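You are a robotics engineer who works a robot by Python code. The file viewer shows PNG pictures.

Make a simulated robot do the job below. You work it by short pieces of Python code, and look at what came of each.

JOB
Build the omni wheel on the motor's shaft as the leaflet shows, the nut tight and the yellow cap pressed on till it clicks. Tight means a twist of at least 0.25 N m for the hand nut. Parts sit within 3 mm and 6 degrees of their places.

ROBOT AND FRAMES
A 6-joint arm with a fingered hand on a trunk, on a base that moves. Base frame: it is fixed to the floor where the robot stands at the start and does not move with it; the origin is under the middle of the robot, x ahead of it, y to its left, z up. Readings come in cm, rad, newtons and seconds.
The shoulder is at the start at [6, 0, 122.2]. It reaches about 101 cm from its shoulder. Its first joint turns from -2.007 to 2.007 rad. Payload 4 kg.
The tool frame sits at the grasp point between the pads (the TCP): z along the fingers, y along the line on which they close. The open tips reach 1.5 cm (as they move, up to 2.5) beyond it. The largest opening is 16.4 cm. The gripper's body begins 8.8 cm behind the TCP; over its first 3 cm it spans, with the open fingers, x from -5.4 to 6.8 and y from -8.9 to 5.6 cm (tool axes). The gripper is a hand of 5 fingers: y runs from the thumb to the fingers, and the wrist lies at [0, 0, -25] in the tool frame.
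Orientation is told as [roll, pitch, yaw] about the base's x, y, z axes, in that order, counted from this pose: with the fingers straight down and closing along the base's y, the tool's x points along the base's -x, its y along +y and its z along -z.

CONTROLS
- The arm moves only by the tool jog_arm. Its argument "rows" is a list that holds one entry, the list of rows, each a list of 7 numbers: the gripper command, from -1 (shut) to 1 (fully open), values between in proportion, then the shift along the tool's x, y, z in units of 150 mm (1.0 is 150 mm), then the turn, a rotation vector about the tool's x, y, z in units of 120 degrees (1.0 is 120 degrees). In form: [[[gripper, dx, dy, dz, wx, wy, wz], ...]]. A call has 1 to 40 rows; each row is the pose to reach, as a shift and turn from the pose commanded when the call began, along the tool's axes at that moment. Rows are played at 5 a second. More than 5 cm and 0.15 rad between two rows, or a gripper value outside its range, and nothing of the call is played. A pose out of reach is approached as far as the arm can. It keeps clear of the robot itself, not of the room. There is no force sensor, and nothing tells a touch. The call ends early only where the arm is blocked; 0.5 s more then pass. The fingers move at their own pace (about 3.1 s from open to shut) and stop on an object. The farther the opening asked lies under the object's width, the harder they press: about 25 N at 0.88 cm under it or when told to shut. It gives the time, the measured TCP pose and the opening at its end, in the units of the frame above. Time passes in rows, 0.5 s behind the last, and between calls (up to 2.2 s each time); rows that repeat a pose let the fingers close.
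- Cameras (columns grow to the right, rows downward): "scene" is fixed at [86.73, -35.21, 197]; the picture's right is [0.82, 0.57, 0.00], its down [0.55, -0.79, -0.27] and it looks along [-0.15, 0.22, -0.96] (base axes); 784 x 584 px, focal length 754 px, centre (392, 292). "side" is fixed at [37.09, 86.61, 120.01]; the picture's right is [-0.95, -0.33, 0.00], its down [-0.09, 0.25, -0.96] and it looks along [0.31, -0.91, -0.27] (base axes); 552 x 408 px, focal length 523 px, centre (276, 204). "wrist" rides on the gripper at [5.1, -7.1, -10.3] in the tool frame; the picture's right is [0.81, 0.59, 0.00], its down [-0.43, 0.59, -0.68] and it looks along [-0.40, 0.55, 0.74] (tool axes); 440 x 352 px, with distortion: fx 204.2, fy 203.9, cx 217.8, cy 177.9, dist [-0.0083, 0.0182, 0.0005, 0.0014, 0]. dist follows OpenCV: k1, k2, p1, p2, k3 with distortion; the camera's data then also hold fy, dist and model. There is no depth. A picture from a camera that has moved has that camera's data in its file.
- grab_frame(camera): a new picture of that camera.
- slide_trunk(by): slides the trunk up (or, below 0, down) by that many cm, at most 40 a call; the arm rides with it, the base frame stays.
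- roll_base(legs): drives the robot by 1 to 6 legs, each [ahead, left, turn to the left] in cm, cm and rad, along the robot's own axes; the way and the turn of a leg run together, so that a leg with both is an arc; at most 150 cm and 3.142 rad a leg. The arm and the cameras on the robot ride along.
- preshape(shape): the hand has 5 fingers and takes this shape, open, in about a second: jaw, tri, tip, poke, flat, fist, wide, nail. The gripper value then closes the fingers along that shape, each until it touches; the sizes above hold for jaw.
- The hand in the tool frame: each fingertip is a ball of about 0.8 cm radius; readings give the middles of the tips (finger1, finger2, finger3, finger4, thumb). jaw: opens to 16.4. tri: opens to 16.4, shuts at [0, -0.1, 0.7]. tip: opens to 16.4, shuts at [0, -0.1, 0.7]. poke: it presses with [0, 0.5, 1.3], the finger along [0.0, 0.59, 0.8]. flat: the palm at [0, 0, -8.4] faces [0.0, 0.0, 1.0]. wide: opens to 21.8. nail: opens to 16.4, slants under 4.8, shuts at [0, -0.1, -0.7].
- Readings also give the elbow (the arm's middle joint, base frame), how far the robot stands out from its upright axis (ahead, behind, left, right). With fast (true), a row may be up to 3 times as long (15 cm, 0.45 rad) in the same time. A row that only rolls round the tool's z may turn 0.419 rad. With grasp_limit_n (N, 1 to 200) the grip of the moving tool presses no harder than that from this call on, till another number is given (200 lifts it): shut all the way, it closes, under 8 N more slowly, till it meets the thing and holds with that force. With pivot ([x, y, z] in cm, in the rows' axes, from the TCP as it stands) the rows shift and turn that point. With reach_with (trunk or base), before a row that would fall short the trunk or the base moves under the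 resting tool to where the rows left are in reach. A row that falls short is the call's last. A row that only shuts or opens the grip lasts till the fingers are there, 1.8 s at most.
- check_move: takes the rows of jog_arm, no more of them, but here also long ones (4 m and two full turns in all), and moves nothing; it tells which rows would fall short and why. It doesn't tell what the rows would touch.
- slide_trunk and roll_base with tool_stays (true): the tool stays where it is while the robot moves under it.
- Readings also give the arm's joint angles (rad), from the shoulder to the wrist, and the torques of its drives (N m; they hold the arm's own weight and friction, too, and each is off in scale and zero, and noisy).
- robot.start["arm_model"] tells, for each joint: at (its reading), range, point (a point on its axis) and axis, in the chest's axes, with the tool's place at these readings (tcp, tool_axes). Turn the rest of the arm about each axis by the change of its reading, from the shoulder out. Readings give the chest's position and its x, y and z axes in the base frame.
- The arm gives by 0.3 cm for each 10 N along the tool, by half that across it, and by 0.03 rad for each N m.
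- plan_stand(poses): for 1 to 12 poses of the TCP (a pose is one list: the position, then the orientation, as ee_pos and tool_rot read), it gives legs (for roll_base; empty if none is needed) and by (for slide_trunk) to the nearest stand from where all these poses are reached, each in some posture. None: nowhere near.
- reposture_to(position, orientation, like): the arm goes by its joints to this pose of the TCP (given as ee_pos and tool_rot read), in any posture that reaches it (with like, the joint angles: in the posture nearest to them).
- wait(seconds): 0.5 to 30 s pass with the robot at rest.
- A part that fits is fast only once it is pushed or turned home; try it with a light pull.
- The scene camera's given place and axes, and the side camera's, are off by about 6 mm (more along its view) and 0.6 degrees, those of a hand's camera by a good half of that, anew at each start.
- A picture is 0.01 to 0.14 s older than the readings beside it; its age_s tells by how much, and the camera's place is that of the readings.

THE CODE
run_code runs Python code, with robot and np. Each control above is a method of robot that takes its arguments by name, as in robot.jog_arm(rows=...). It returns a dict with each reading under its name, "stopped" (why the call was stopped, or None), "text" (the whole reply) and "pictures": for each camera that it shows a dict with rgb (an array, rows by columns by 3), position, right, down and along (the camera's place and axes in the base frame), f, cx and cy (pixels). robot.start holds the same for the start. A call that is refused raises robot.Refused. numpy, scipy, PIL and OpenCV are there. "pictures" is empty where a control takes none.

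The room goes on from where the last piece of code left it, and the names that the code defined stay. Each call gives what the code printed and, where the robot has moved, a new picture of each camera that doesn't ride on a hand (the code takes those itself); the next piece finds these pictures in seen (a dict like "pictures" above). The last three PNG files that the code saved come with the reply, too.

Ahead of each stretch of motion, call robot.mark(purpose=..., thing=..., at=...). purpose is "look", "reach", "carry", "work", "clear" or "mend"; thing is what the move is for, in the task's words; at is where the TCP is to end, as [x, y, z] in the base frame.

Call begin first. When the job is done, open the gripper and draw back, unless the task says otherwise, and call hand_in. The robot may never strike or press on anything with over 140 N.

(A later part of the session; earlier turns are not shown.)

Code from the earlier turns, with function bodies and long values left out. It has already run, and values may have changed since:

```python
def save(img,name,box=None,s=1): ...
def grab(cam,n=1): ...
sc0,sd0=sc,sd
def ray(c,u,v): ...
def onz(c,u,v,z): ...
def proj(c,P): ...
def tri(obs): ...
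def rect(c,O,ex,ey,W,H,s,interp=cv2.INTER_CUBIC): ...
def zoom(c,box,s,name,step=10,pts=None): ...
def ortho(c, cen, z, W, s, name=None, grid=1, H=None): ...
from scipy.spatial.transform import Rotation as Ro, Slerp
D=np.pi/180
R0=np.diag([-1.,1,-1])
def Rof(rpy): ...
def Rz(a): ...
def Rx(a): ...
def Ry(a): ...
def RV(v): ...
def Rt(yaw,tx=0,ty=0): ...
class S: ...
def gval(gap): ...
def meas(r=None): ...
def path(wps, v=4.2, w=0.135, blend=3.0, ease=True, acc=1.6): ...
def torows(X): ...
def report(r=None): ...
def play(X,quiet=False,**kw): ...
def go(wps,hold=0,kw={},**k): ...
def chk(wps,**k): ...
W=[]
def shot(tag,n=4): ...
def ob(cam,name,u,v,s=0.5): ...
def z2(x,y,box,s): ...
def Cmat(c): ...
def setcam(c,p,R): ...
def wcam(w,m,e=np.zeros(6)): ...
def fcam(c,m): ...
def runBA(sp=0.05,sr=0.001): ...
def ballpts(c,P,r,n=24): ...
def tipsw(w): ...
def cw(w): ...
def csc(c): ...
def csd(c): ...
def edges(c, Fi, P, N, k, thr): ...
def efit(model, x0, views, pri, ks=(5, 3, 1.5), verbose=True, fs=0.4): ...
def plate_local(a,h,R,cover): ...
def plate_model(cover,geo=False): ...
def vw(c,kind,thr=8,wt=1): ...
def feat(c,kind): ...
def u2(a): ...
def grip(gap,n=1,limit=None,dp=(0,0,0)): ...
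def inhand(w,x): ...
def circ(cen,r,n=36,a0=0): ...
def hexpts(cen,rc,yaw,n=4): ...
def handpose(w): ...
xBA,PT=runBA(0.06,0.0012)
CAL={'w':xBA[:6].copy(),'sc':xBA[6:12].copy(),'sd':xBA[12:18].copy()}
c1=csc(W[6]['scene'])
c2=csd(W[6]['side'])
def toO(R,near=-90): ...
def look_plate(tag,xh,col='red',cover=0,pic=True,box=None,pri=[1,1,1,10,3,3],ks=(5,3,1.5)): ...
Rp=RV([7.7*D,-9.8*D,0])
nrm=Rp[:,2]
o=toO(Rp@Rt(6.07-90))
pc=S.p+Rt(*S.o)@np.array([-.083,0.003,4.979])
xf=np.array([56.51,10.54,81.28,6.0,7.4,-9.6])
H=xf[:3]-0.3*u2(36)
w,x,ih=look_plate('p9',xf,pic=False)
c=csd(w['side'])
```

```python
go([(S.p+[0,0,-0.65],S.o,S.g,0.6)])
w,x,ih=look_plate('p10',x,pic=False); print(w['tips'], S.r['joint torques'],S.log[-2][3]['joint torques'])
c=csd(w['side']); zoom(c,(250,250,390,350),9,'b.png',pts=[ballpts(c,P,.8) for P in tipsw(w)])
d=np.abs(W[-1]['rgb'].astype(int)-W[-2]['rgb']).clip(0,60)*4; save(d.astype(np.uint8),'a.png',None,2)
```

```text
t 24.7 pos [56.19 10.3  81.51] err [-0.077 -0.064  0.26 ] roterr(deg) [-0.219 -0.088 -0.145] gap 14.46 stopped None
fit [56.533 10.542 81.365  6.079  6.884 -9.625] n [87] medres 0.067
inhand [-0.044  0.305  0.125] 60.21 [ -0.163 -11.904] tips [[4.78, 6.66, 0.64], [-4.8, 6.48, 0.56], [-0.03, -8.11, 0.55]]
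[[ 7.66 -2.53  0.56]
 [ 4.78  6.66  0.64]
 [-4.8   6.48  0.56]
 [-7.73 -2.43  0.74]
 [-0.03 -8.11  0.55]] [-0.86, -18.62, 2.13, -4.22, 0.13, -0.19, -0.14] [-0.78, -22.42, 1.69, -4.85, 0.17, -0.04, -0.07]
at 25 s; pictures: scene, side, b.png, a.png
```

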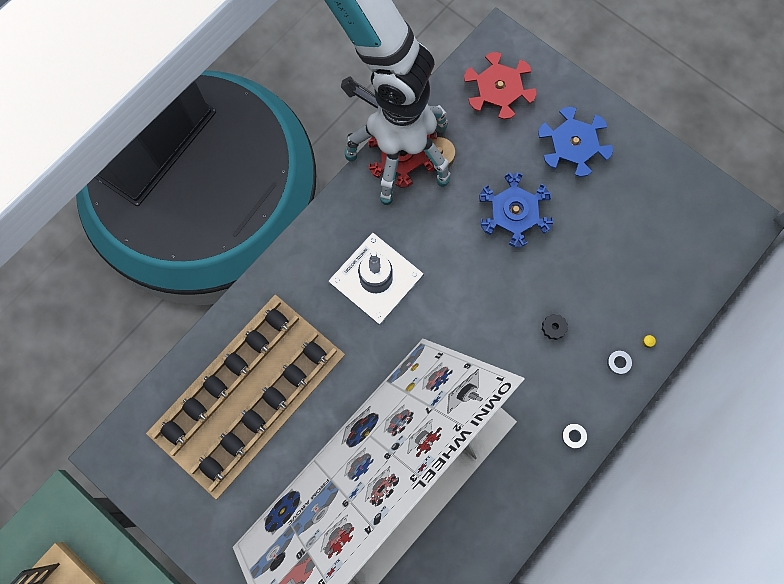

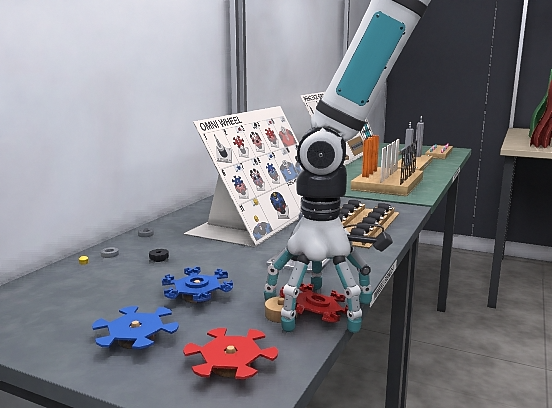

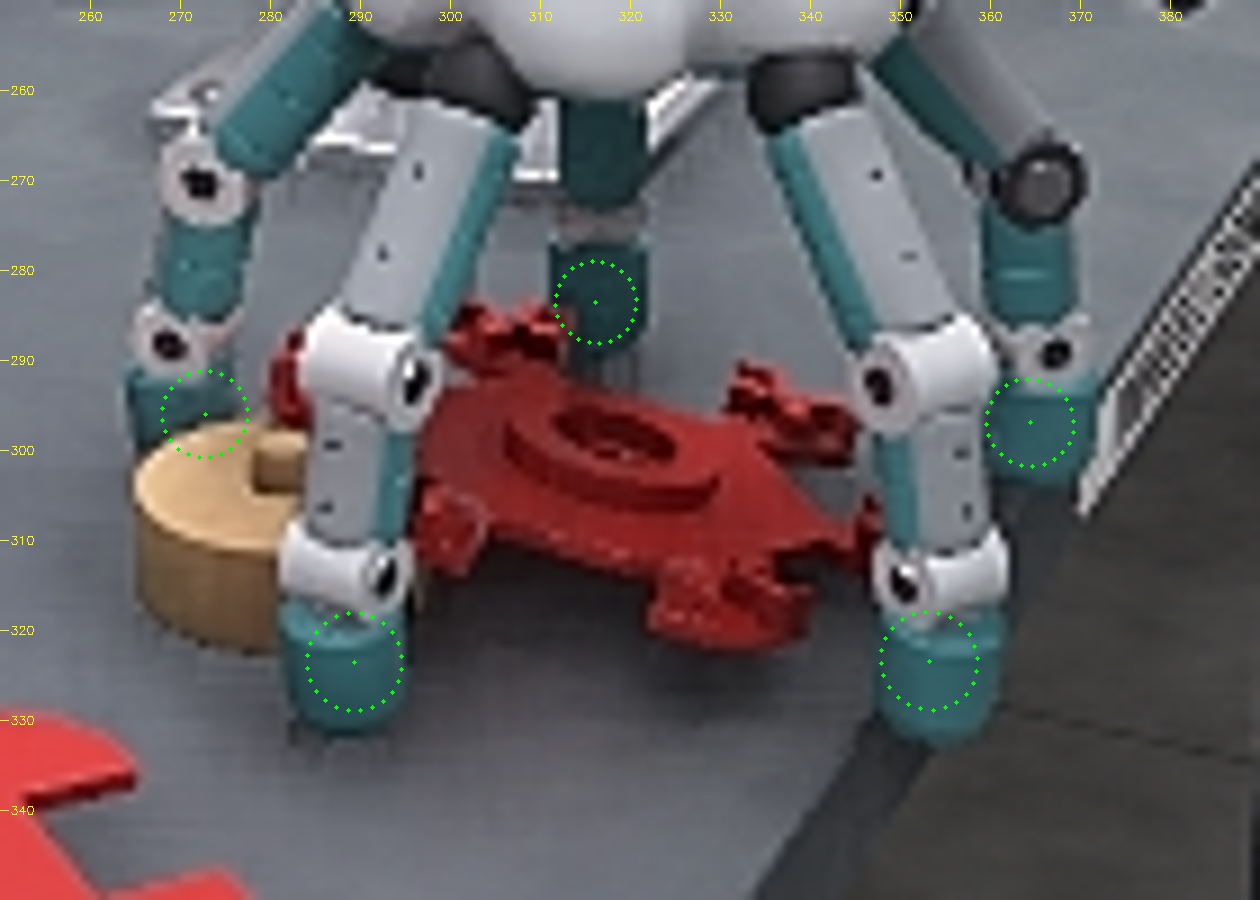

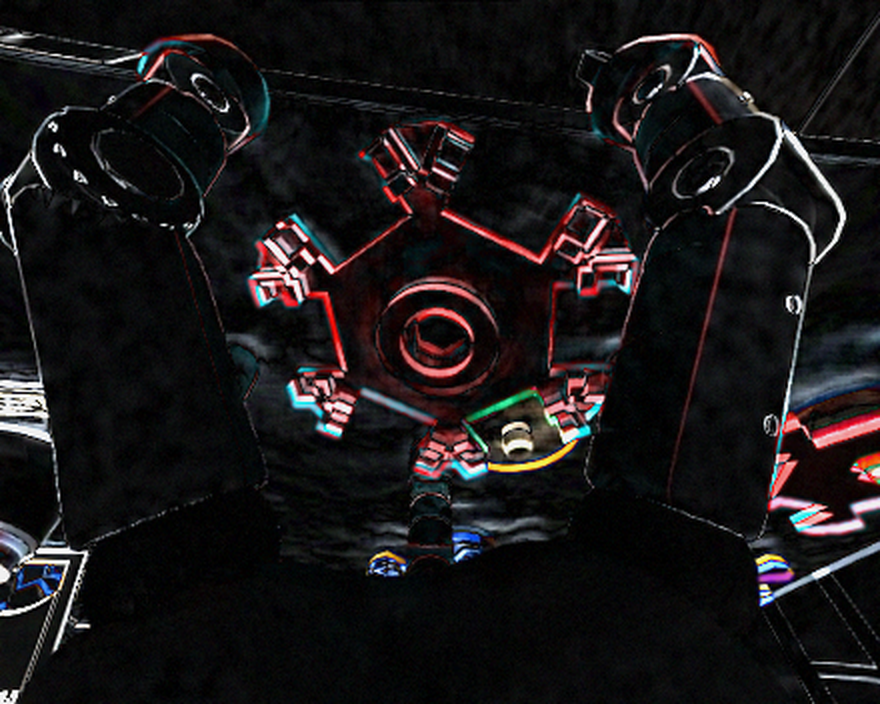

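```python
grip(9.6,3,8,dp=(0,0,0.27))
w,x,ih=look_plate('p11',x,pic=False); print(w['tips'])
def pics(w,x,cover=0,box=None):
    c=cw(w); zoom(c,(0,0,440,352),3,'a.png',50,pts=np.vstack([proj(c,plate_model(cover)(x,c)[0])]+[ballpts(c,P,.8) for P in tipsw(w)]))
    c=csd(w['side']); u,v=proj(c,x[:3]).astype(int); zoom(c,(u-65,v-55,u+65,v+40),9,'b.png')
pics(w,x)
```

```text
t 25.8 pos [56.4  10.51 81.48] err [ 0.133  0.146 -0.04 ] roterr(deg) [-0.147  0.106 -0.145] gap 11.05 stopped None
[[5.79, -1.86, 0.62], [3.56, 4.76, 0.61], [-3.46, 4.88, 0.65], [-5.95, -2.01, 0.54], [0.01, -6.29, 0.57]]
fit [ 56.411  10.474  81.466   4.558   8.73  -10.24 ] n [82] medres 0.135
inhand [-0.061  0.05   0.026] 58.68 [ -1.096 -13.565] tips [[3.56, 4.76, 0.61], [-3.46, 4.88, 0.65], [0.01, -6.29, 0.57]]
[[ 5.79 -1.86  0.62]
 [ 3.56  4.76  0.61]
 [-3.46  4.88  0.65]
 [-5.95 -2.01  0.54]
 [ 0.01 -6.29  0.57]]
at 26 s; pictures: scene, side, a.png, b.png
```

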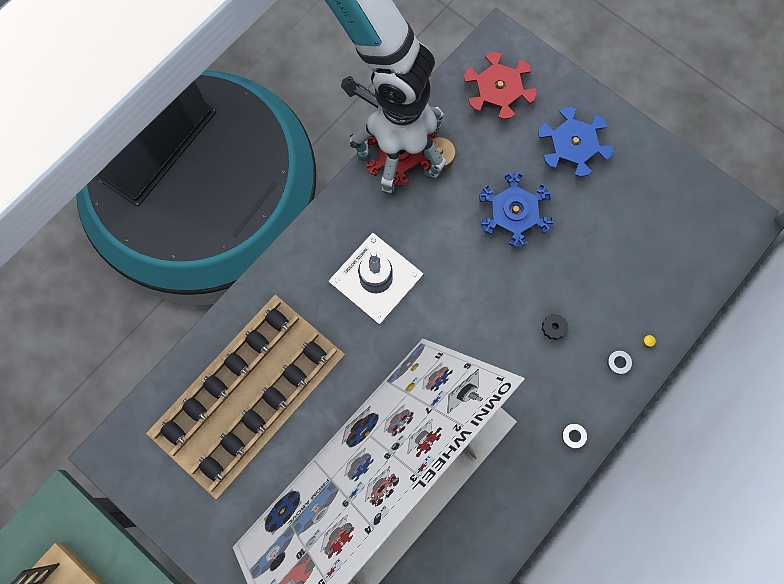

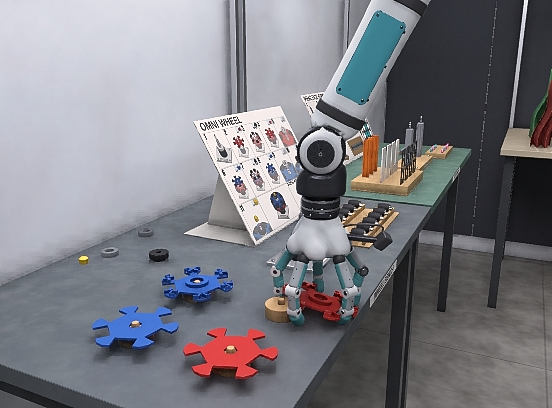

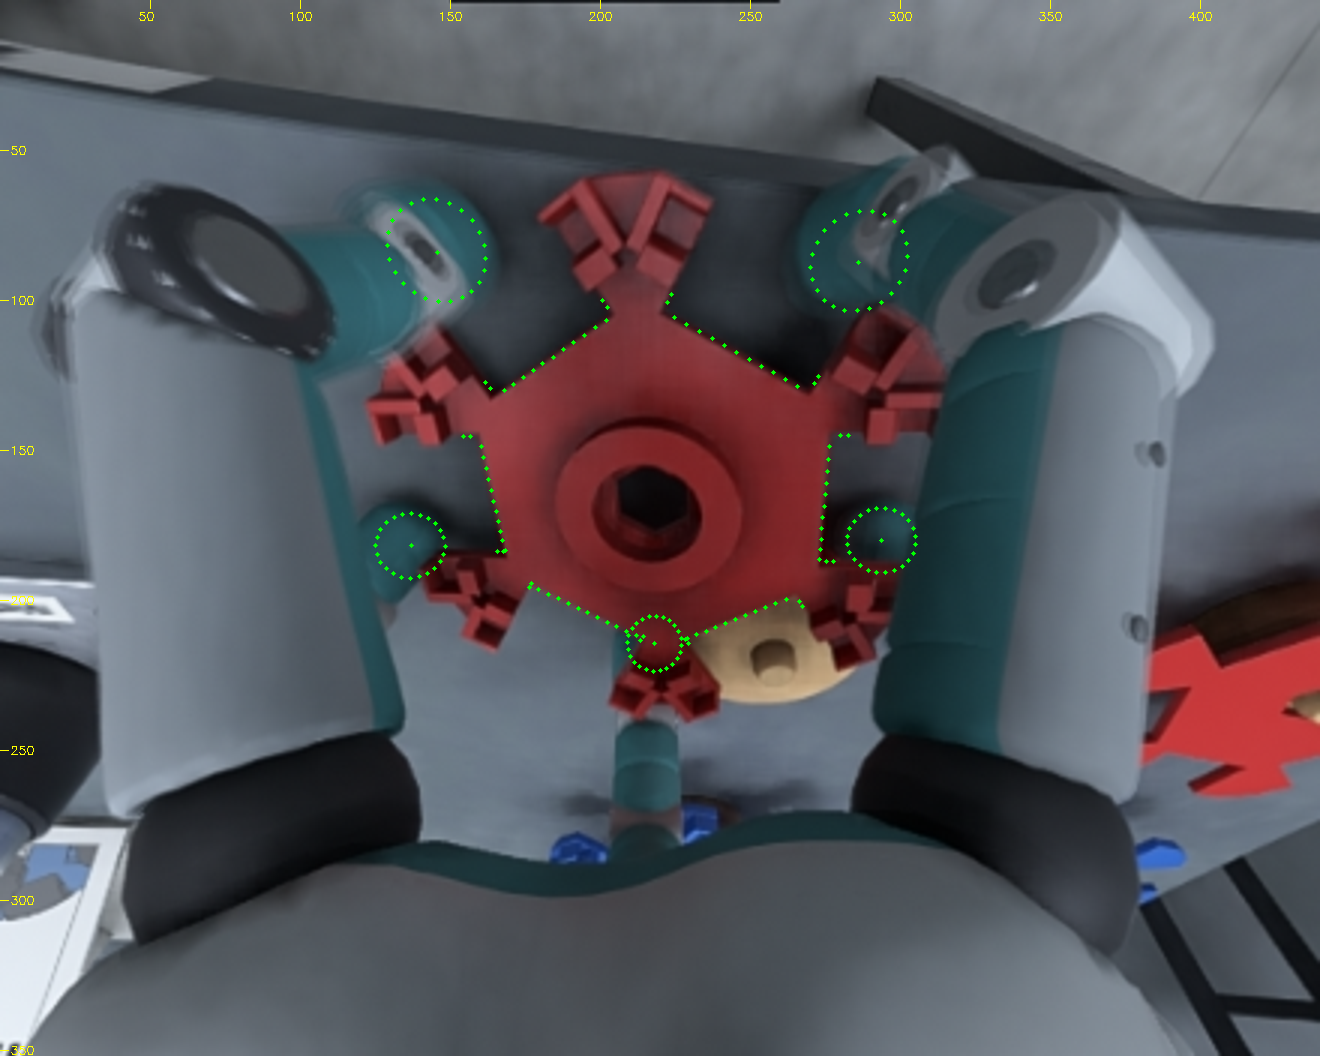

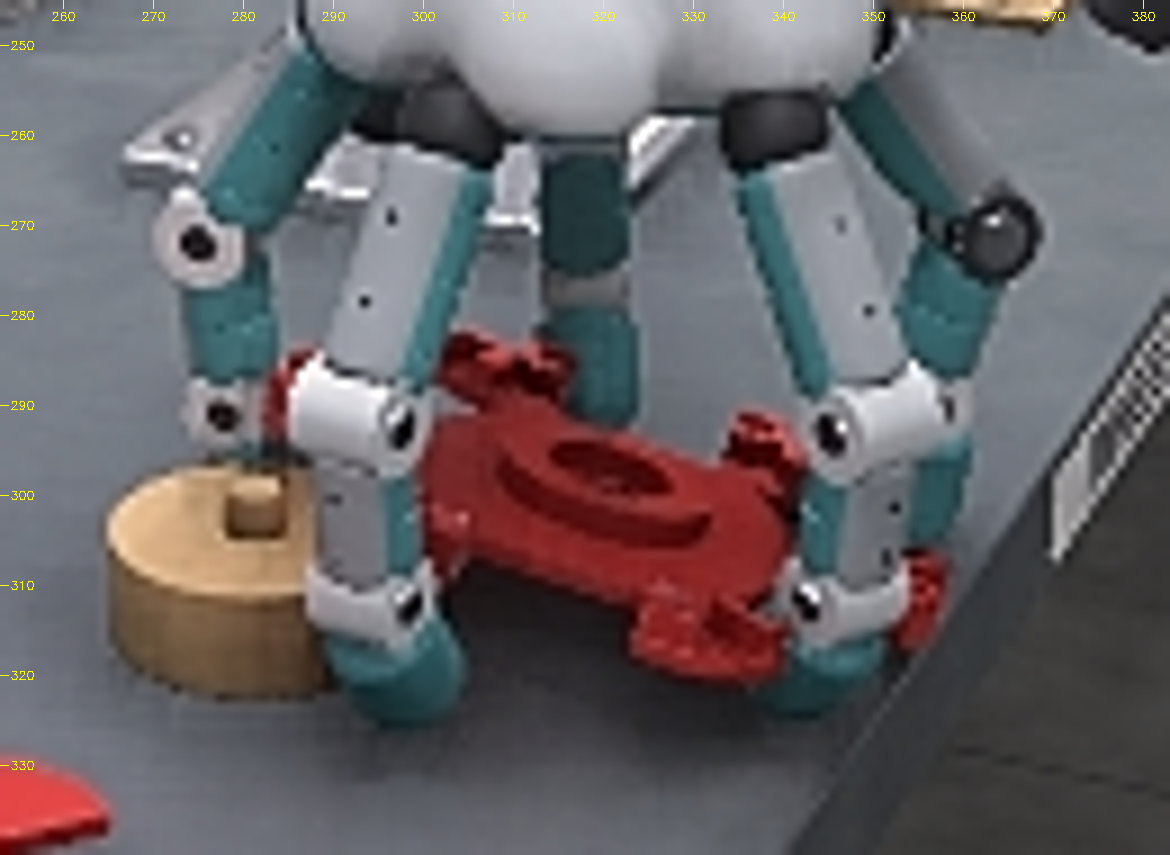

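```python
def settle(t=0.5):
    S.r=robot.wait(seconds=t); report(); print(S.r['fingertips'])
settle()
w,x,ih=look_plate('p12',x,pic=False); pics(w,x)
```

```text
t 26.8 pos [56.22 10.36 81.54] err [-0.047 -0.004  0.02 ] roterr(deg) [-0.08   0.013 -0.145] gap 9.85 stopped None
[[5.52, -1.8, 0.7], [3.62, 4.92, 0.61], [-3.36, 4.53, 0.72], [-5.63, -2.13, 0.56], [0.03, -5.63, 0.74]]
fit [ 56.286  10.533  81.541   4.198   8.778 -11.285] n [84] medres 0.128
inhand [ 0.06   0.108 -0.014] 58.34 [ -0.507 -14.369] tips [[3.62, 4.92, 0.61], [-3.36, 4.53, 0.72], [0.03, -5.63, 0.74]]
at 27 s; pictures: scene, side, a.png, b.png
```

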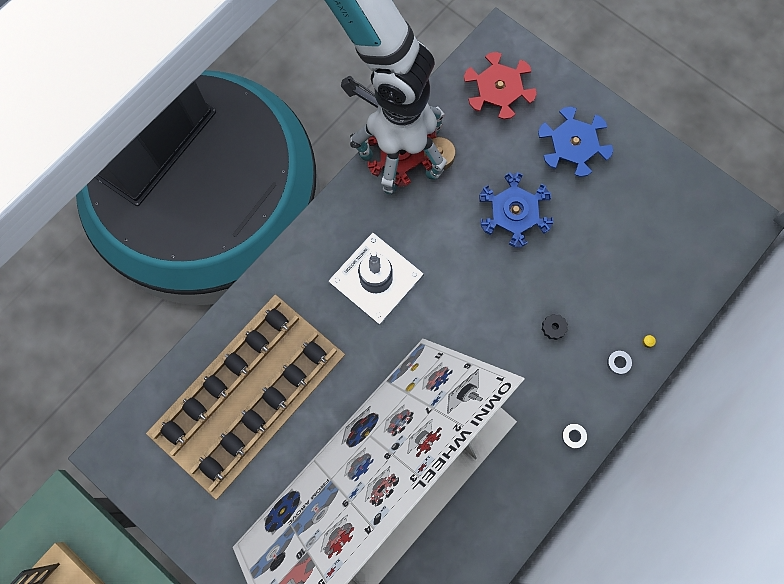

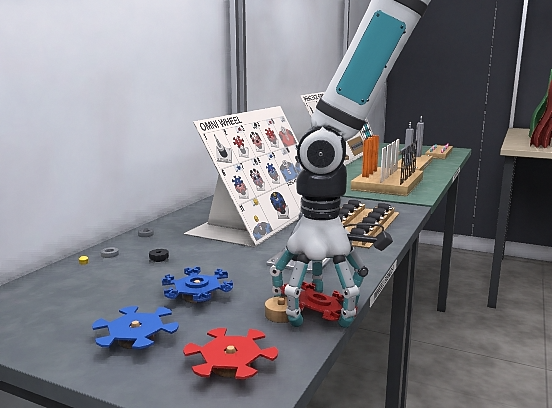

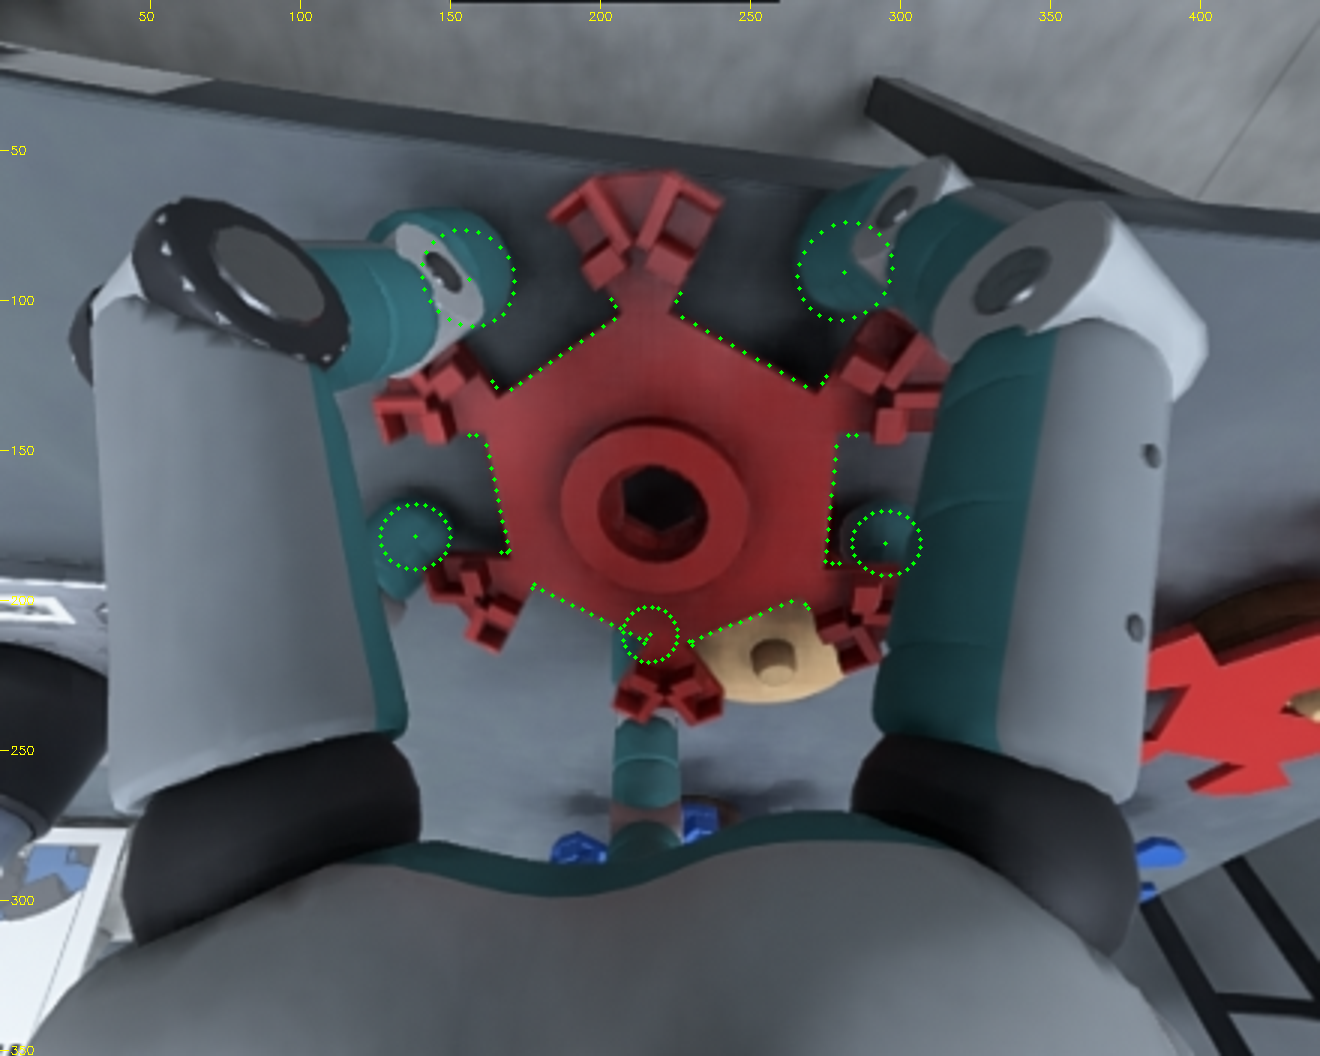

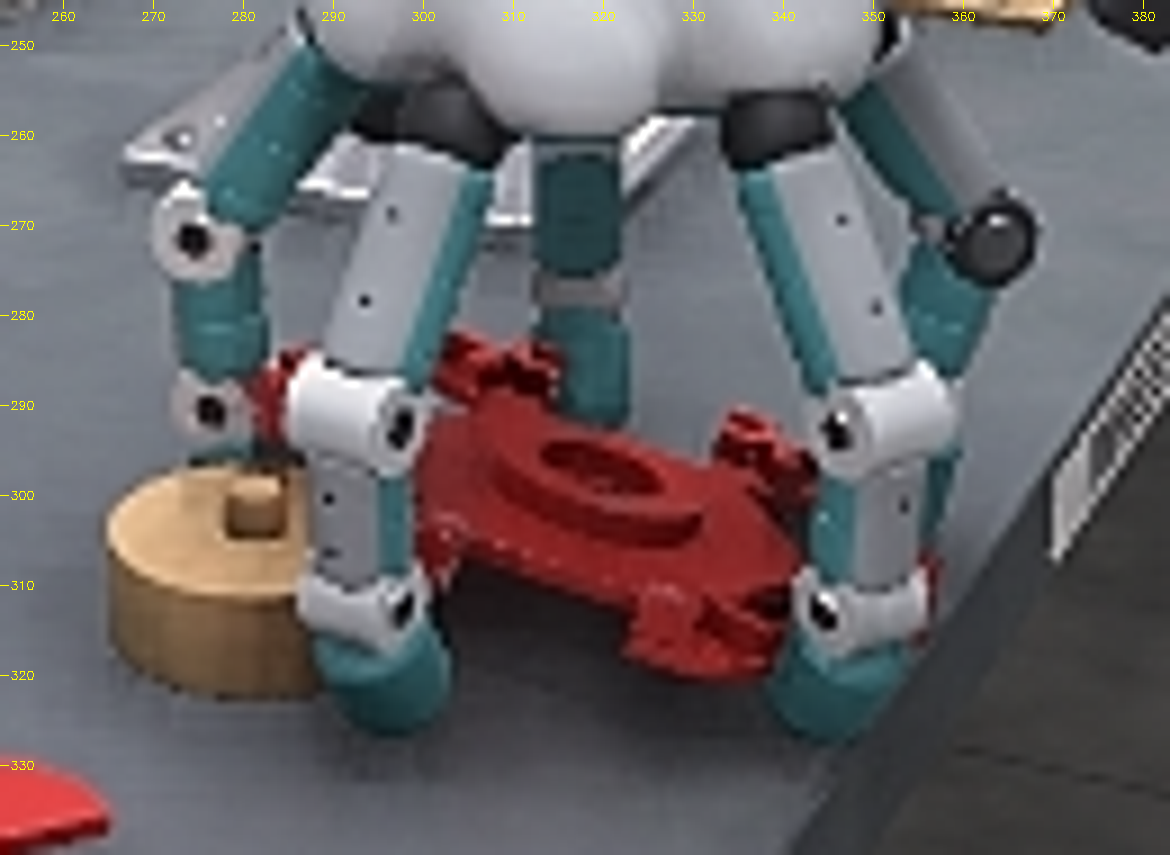

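```python
go([(S.p+[0,0,1.0],S.o,S.g,0.35)])
x[2]+=1.0
w,x,ih=look_plate('p13',x,pic=False); pics(w,x); print(w['tips'])
```

```text
t 28.2 pos [56.26 10.31 82.65] err [-0.007 -0.054  0.13 ] roterr(deg) [-0.054  0.173 -0.144] gap 9.51 stopped None
fit [ 56.55   10.102  82.377   6.769  14.23  -13.039] n [80] medres 0.142
inhand [-0.395  0.059  0.192] 60.91 [ -3.782 -19.012] tips [[3.06, 4.32, 0.76], [-3.65, 4.66, 0.65], [0.03, -5.63, 0.74]]
[[ 5.43 -1.95  0.77]
 [ 3.06  4.32  0.76]
 [-3.65  4.66  0.65]
 [-4.74 -1.41  0.59]
 [ 0.03 -5.63  0.74]]
at 28 s; pictures: scene, side, a.png, b.png
```

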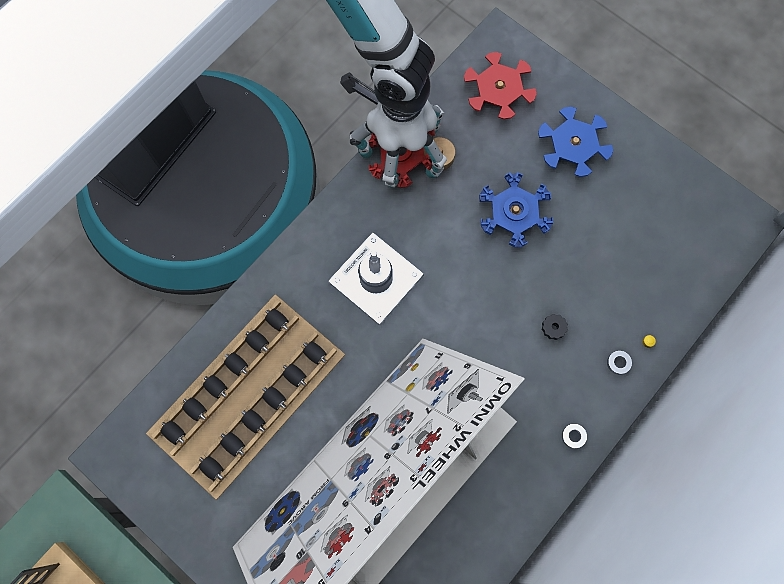

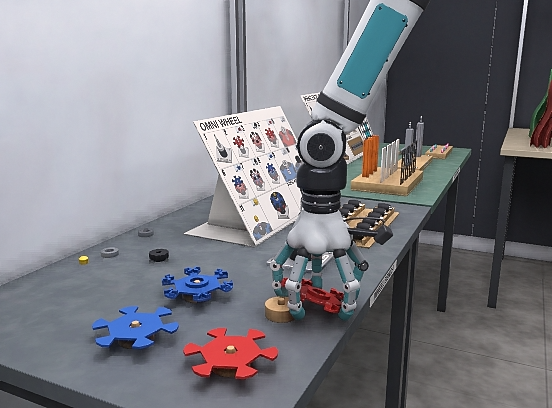

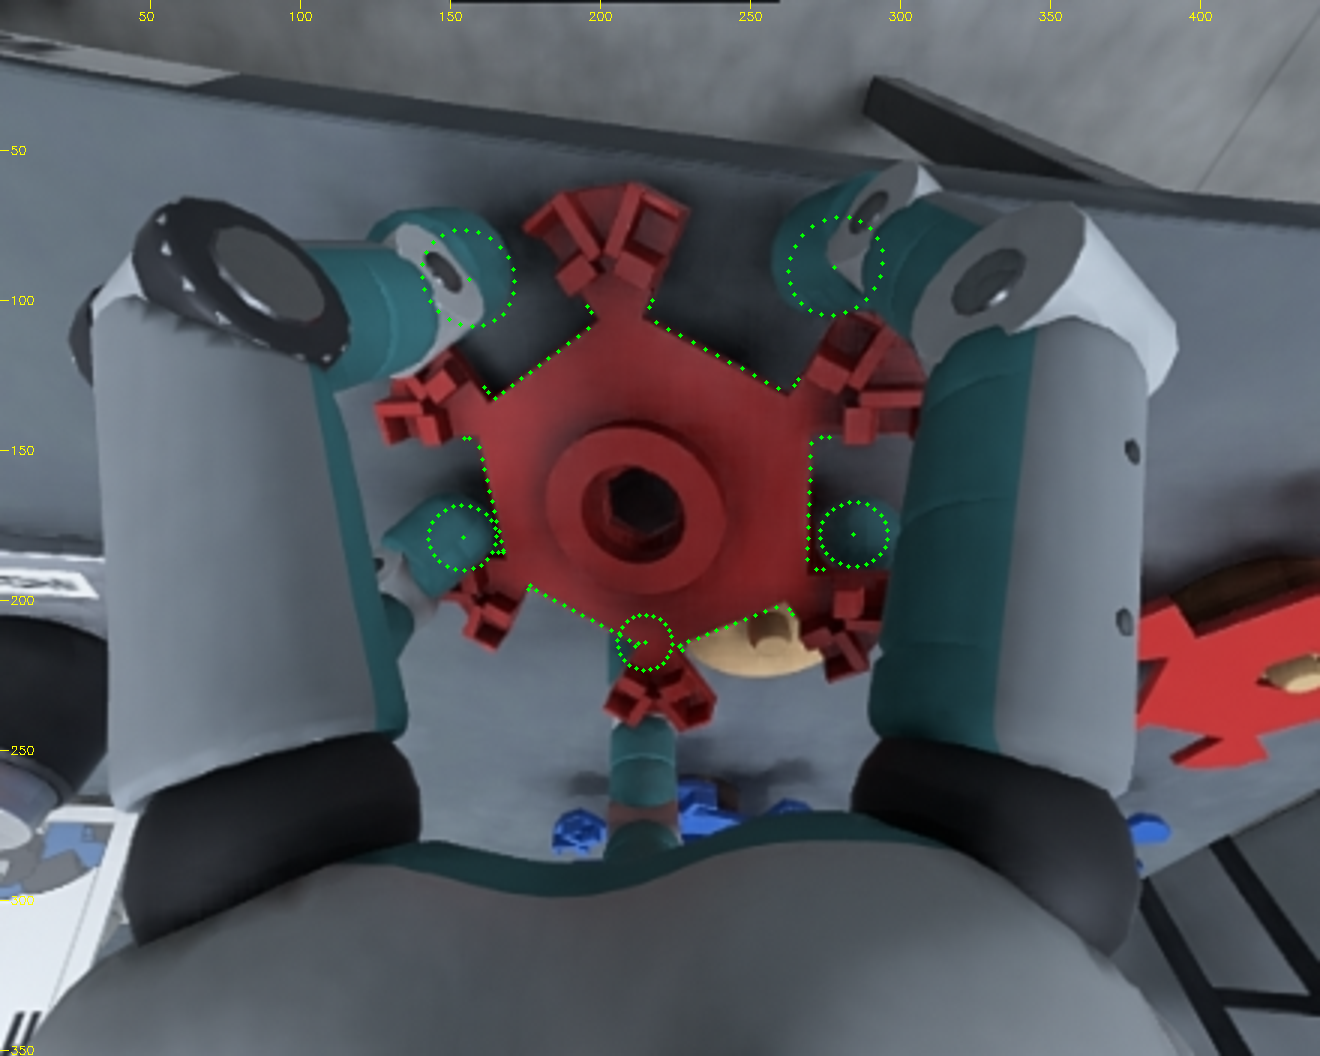

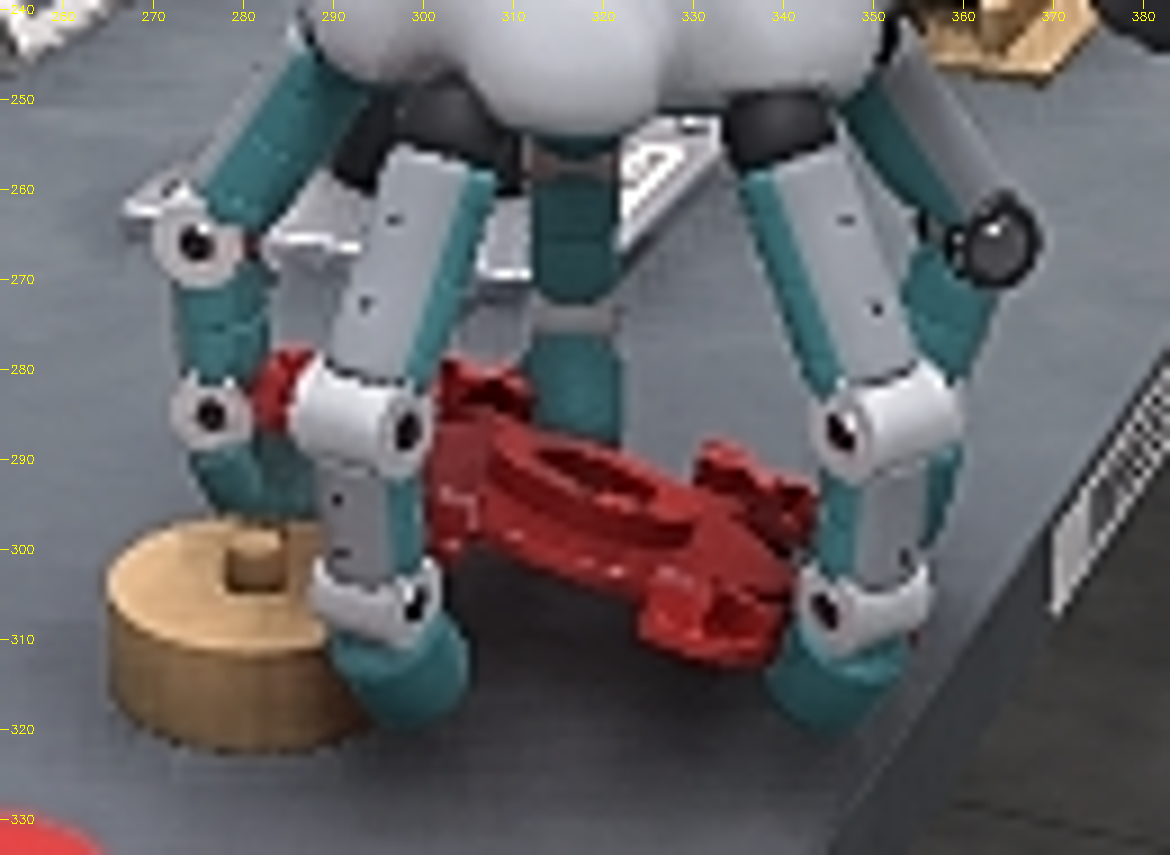

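```python
settle(2.0)
w,x,ih=look_plate('p14',x,pic=False); pics(w,x)
```

```text
t 30.2 pos [56.25 10.32 82.7 ] err [-0.017 -0.044  0.18 ] roterr(deg) [-0.101  0.139 -0.202] gap 9.53 stopped None
[[5.3, -1.66, 0.6], [3.31, 4.52, 0.59], [-3.42, 4.67, 0.6], [-5.08, -1.71, 0.61], [0.03, -5.63, 0.74]]
fit [ 56.668   9.885  82.509   4.182  16.197 -15.445] n [81] medres 0.138
inhand [-0.669 -0.002  0.14 ] 58.35 [ -4.005 -22.254] tips [[3.31, 4.52, 0.59], [-3.42, 4.67, 0.6], [0.03, -5.63, 0.74]]
at 30 s; pictures: scene, side, a.png, b.png
```

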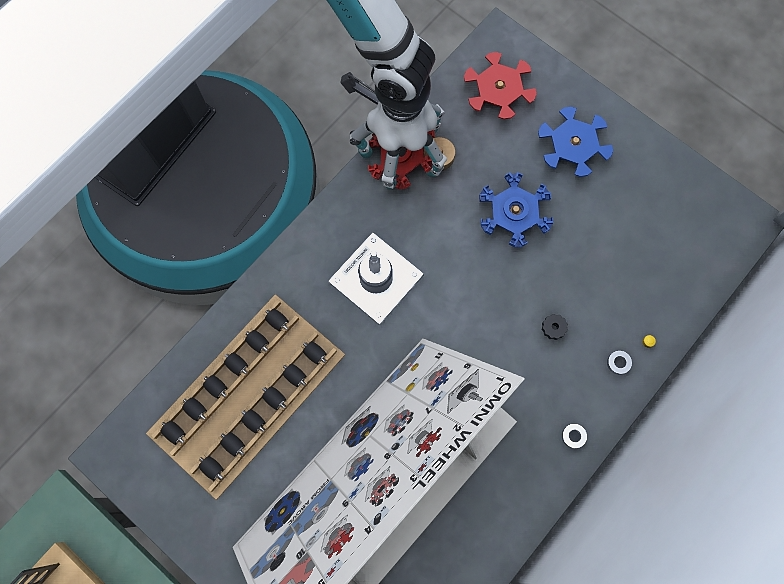

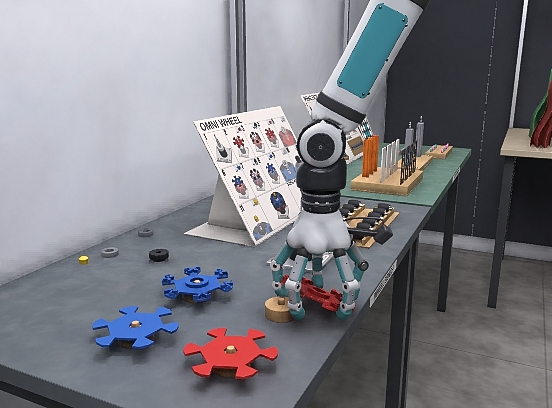

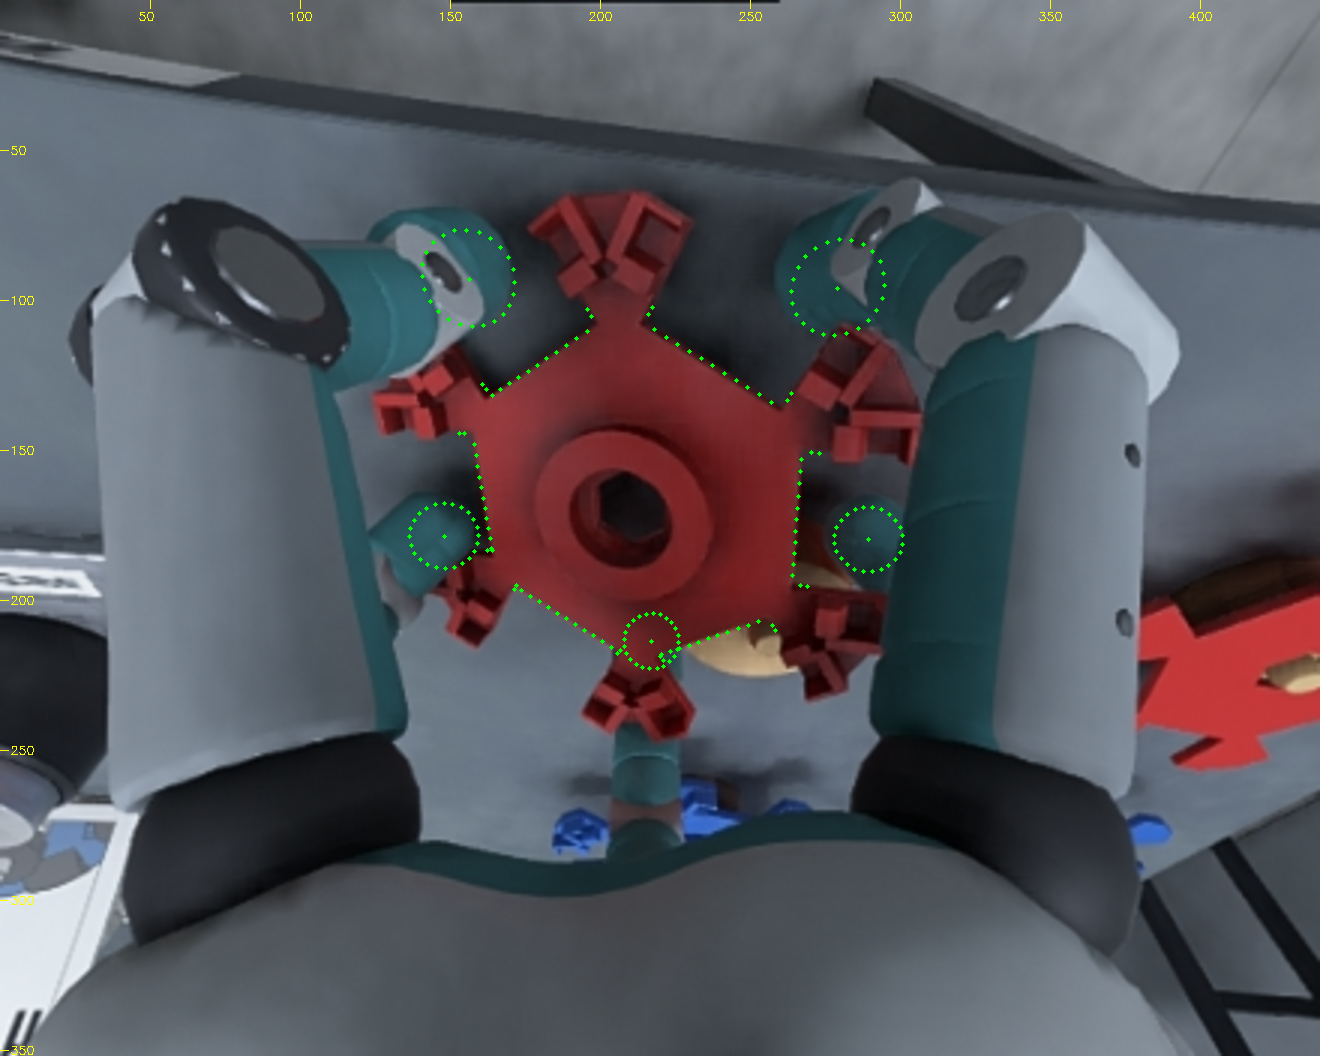

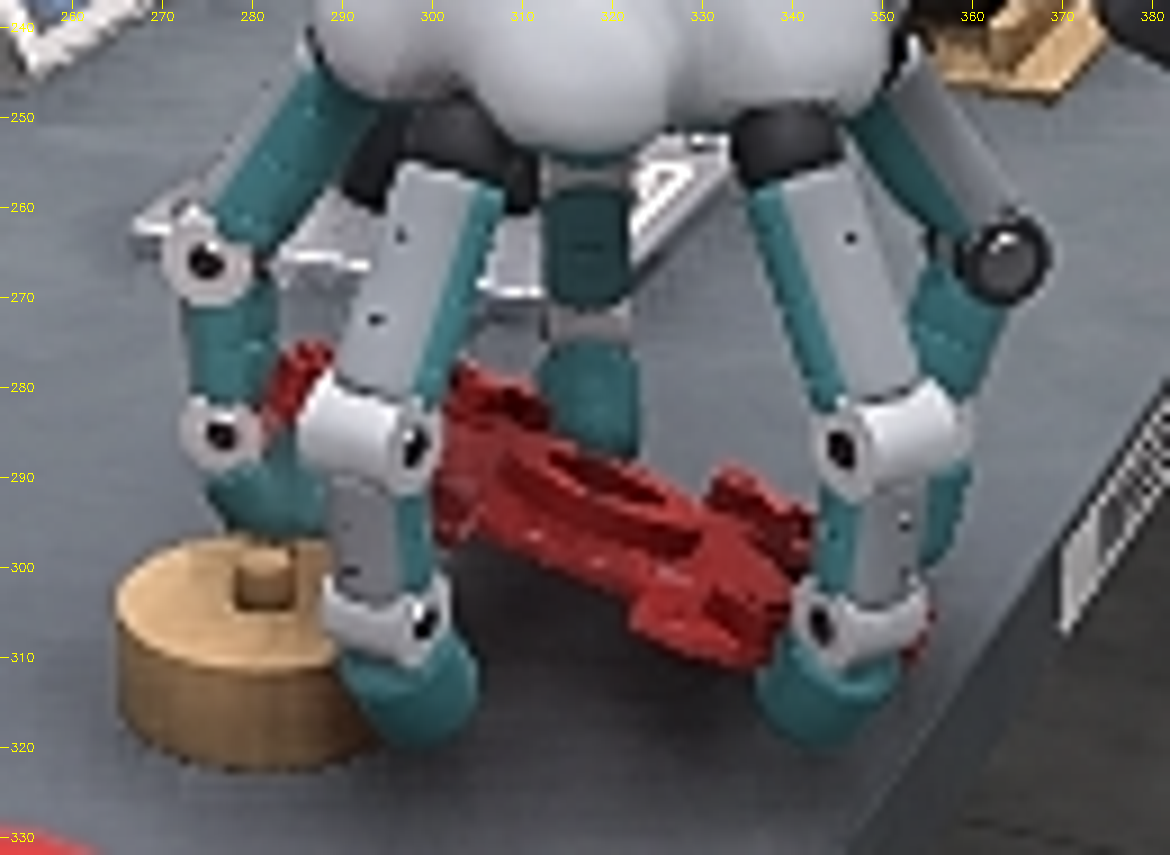

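```python
X=[np.r_[S.p+np.array([0.1,0.15,-0.85])*t,S.o,S.g] for t in (.25,.5,.75,1)]
p1=X[-1][:3]
X+=[np.r_[p1,S.o,gval(g)] for g in (10.2,10.8,11.4,12,12.7,13.5,14.4,14.6,14.6)]
play(np.array(X))
go([(S.p+[0,0,5.5],S.o,S.g)])
CAL['w'][2]+=0.25; CAL['sc'][2]+=0; 
w,x,ih=look_plate('p15',[56.6,10.2,81.3,5,7.4,-9.6],pic=False,ks=(8,5,3,1.5),pri=[1,1,1,10,6,6]); pics(w,x)
```

```text
t 34.8 pos [56.35 10.55 81.64] err [-0.017  0.036 -0.03 ] roterr(deg) [ 0.025  0.16  -0.03 ] gap 14.56 stopped None
t 36.0 pos [56.46 10.45 87.16] err [ 0.093 -0.064 -0.01 ] roterr(deg) [ 0.025  0.16  -0.03 ] gap 14.57 stopped None
fit [55.574  9.57  80.965 12.678  7.298 -7.627] n [90] medres 0.08
inhand [-0.31  -1.225  6.229] 66.78 [ -1.333 -10.592] tips [[4.84, 6.49, 0.64], [-4.81, 6.51, 0.68], [0.04, -8.07, 0.68]]
at 36 s; pictures: scene, side, a.png, b.png
```

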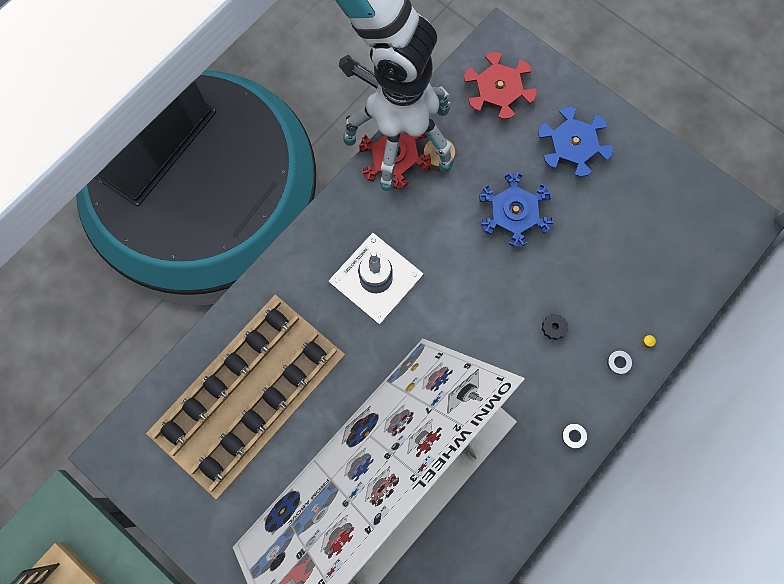

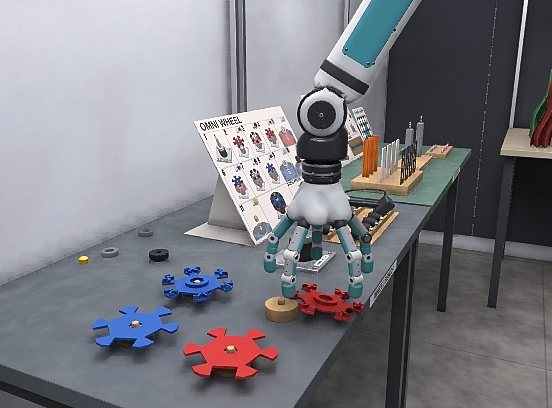

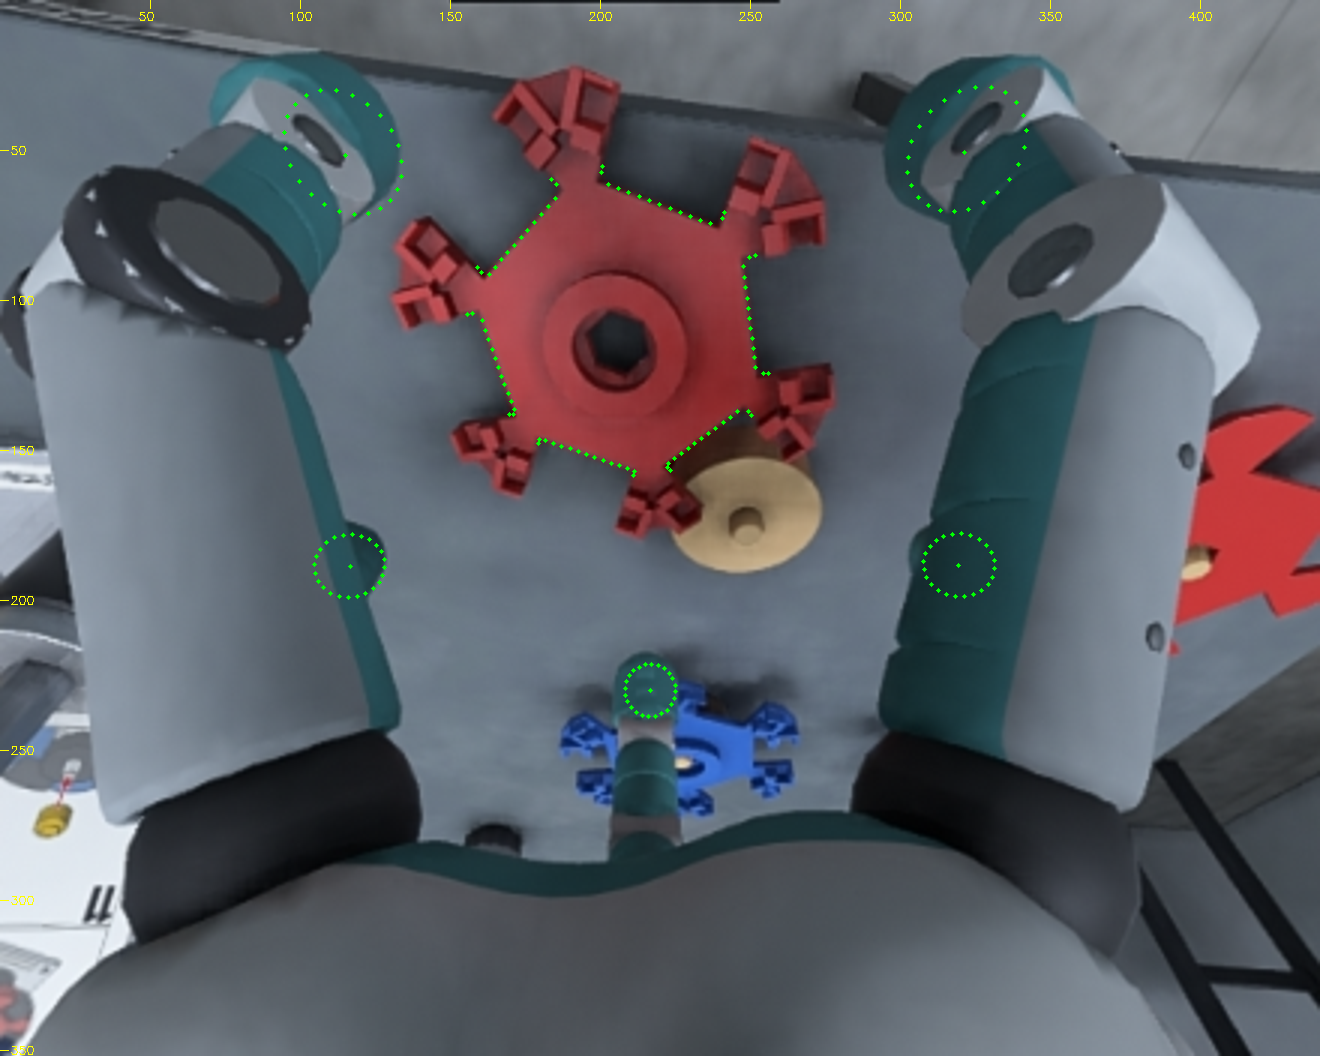

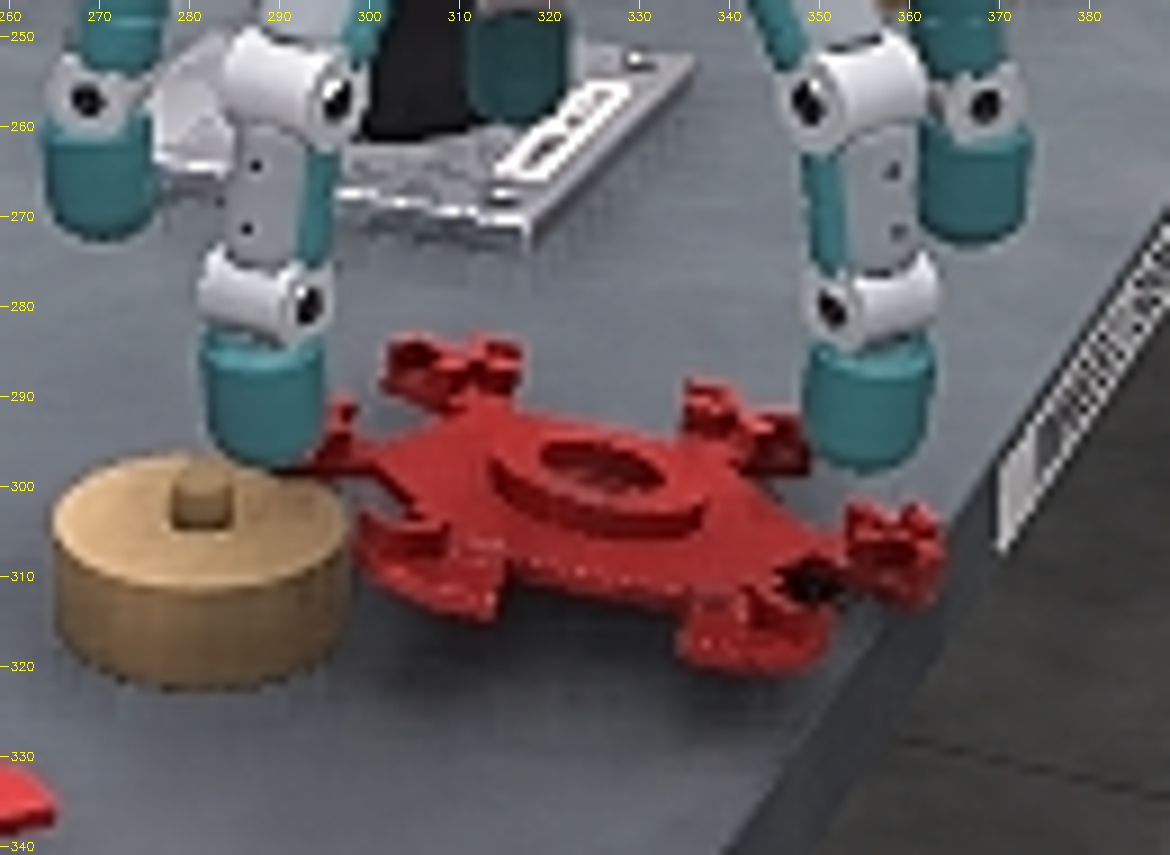

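```python
CAL['w'][2]=xBA[2]-0.12; CAL['sc'][2]=xBA[8]+0.12; CAL['sd'][2]=xBA[14]+0.12
SC0=csc(sc0);SD0=csd(sd0)
x,E=efit(plate_model(0),x+[0,0,.37,0,0,0],[vw(cw(w),'red')],[1,1,1,10,3,3]); xf=x.copy()
Rp=RV([xf[4]*D,xf[5]*D,0]); nrm=Rp[:,2]; o=toO(Rp@Rt(xf[3]-90)); print(o)
robot.mark(purpose='mend',thing='red cradle plate that slipped',at=list(map(float,xf[:3]+nrm*1.6)))
S.r=robot.preshape(shape='tip'); S.g=1.0
go([(xf[:3]+nrm*5.5,o,gval(7)),(xf[:3]+nrm*2.8,o,gval(5.0))],hold=1,kw={'grasp_limit_n':12})
w,x,ih=look_plate('p16',xf,pic=False); pics(w,x)
```

```text
fit [55.575  9.57  81.335 12.681  7.304 -7.623] n [90] medres 0.073
[-77.753  -9.026   5.498]
t 40.4 pos [55.33  9.28 84.07] err [ 0.125  0.065 -0.017] roterr(deg) [-0.     0.308  0.37 ] gap 5.17 stopped None
fit [55.566  9.66  81.155 12.645  7.183 -7.36 ] n [73] medres 0.076
inhand [-0.024 -0.098  2.907] 89.23 [ 0.202 -0.059] tips [[1.99, 2.67, 0.56], [-1.9, 2.8, 0.56], [-0.03, -3.15, 0.5]]
at 40 s; pictures: scene, side, a.png, b.png
```

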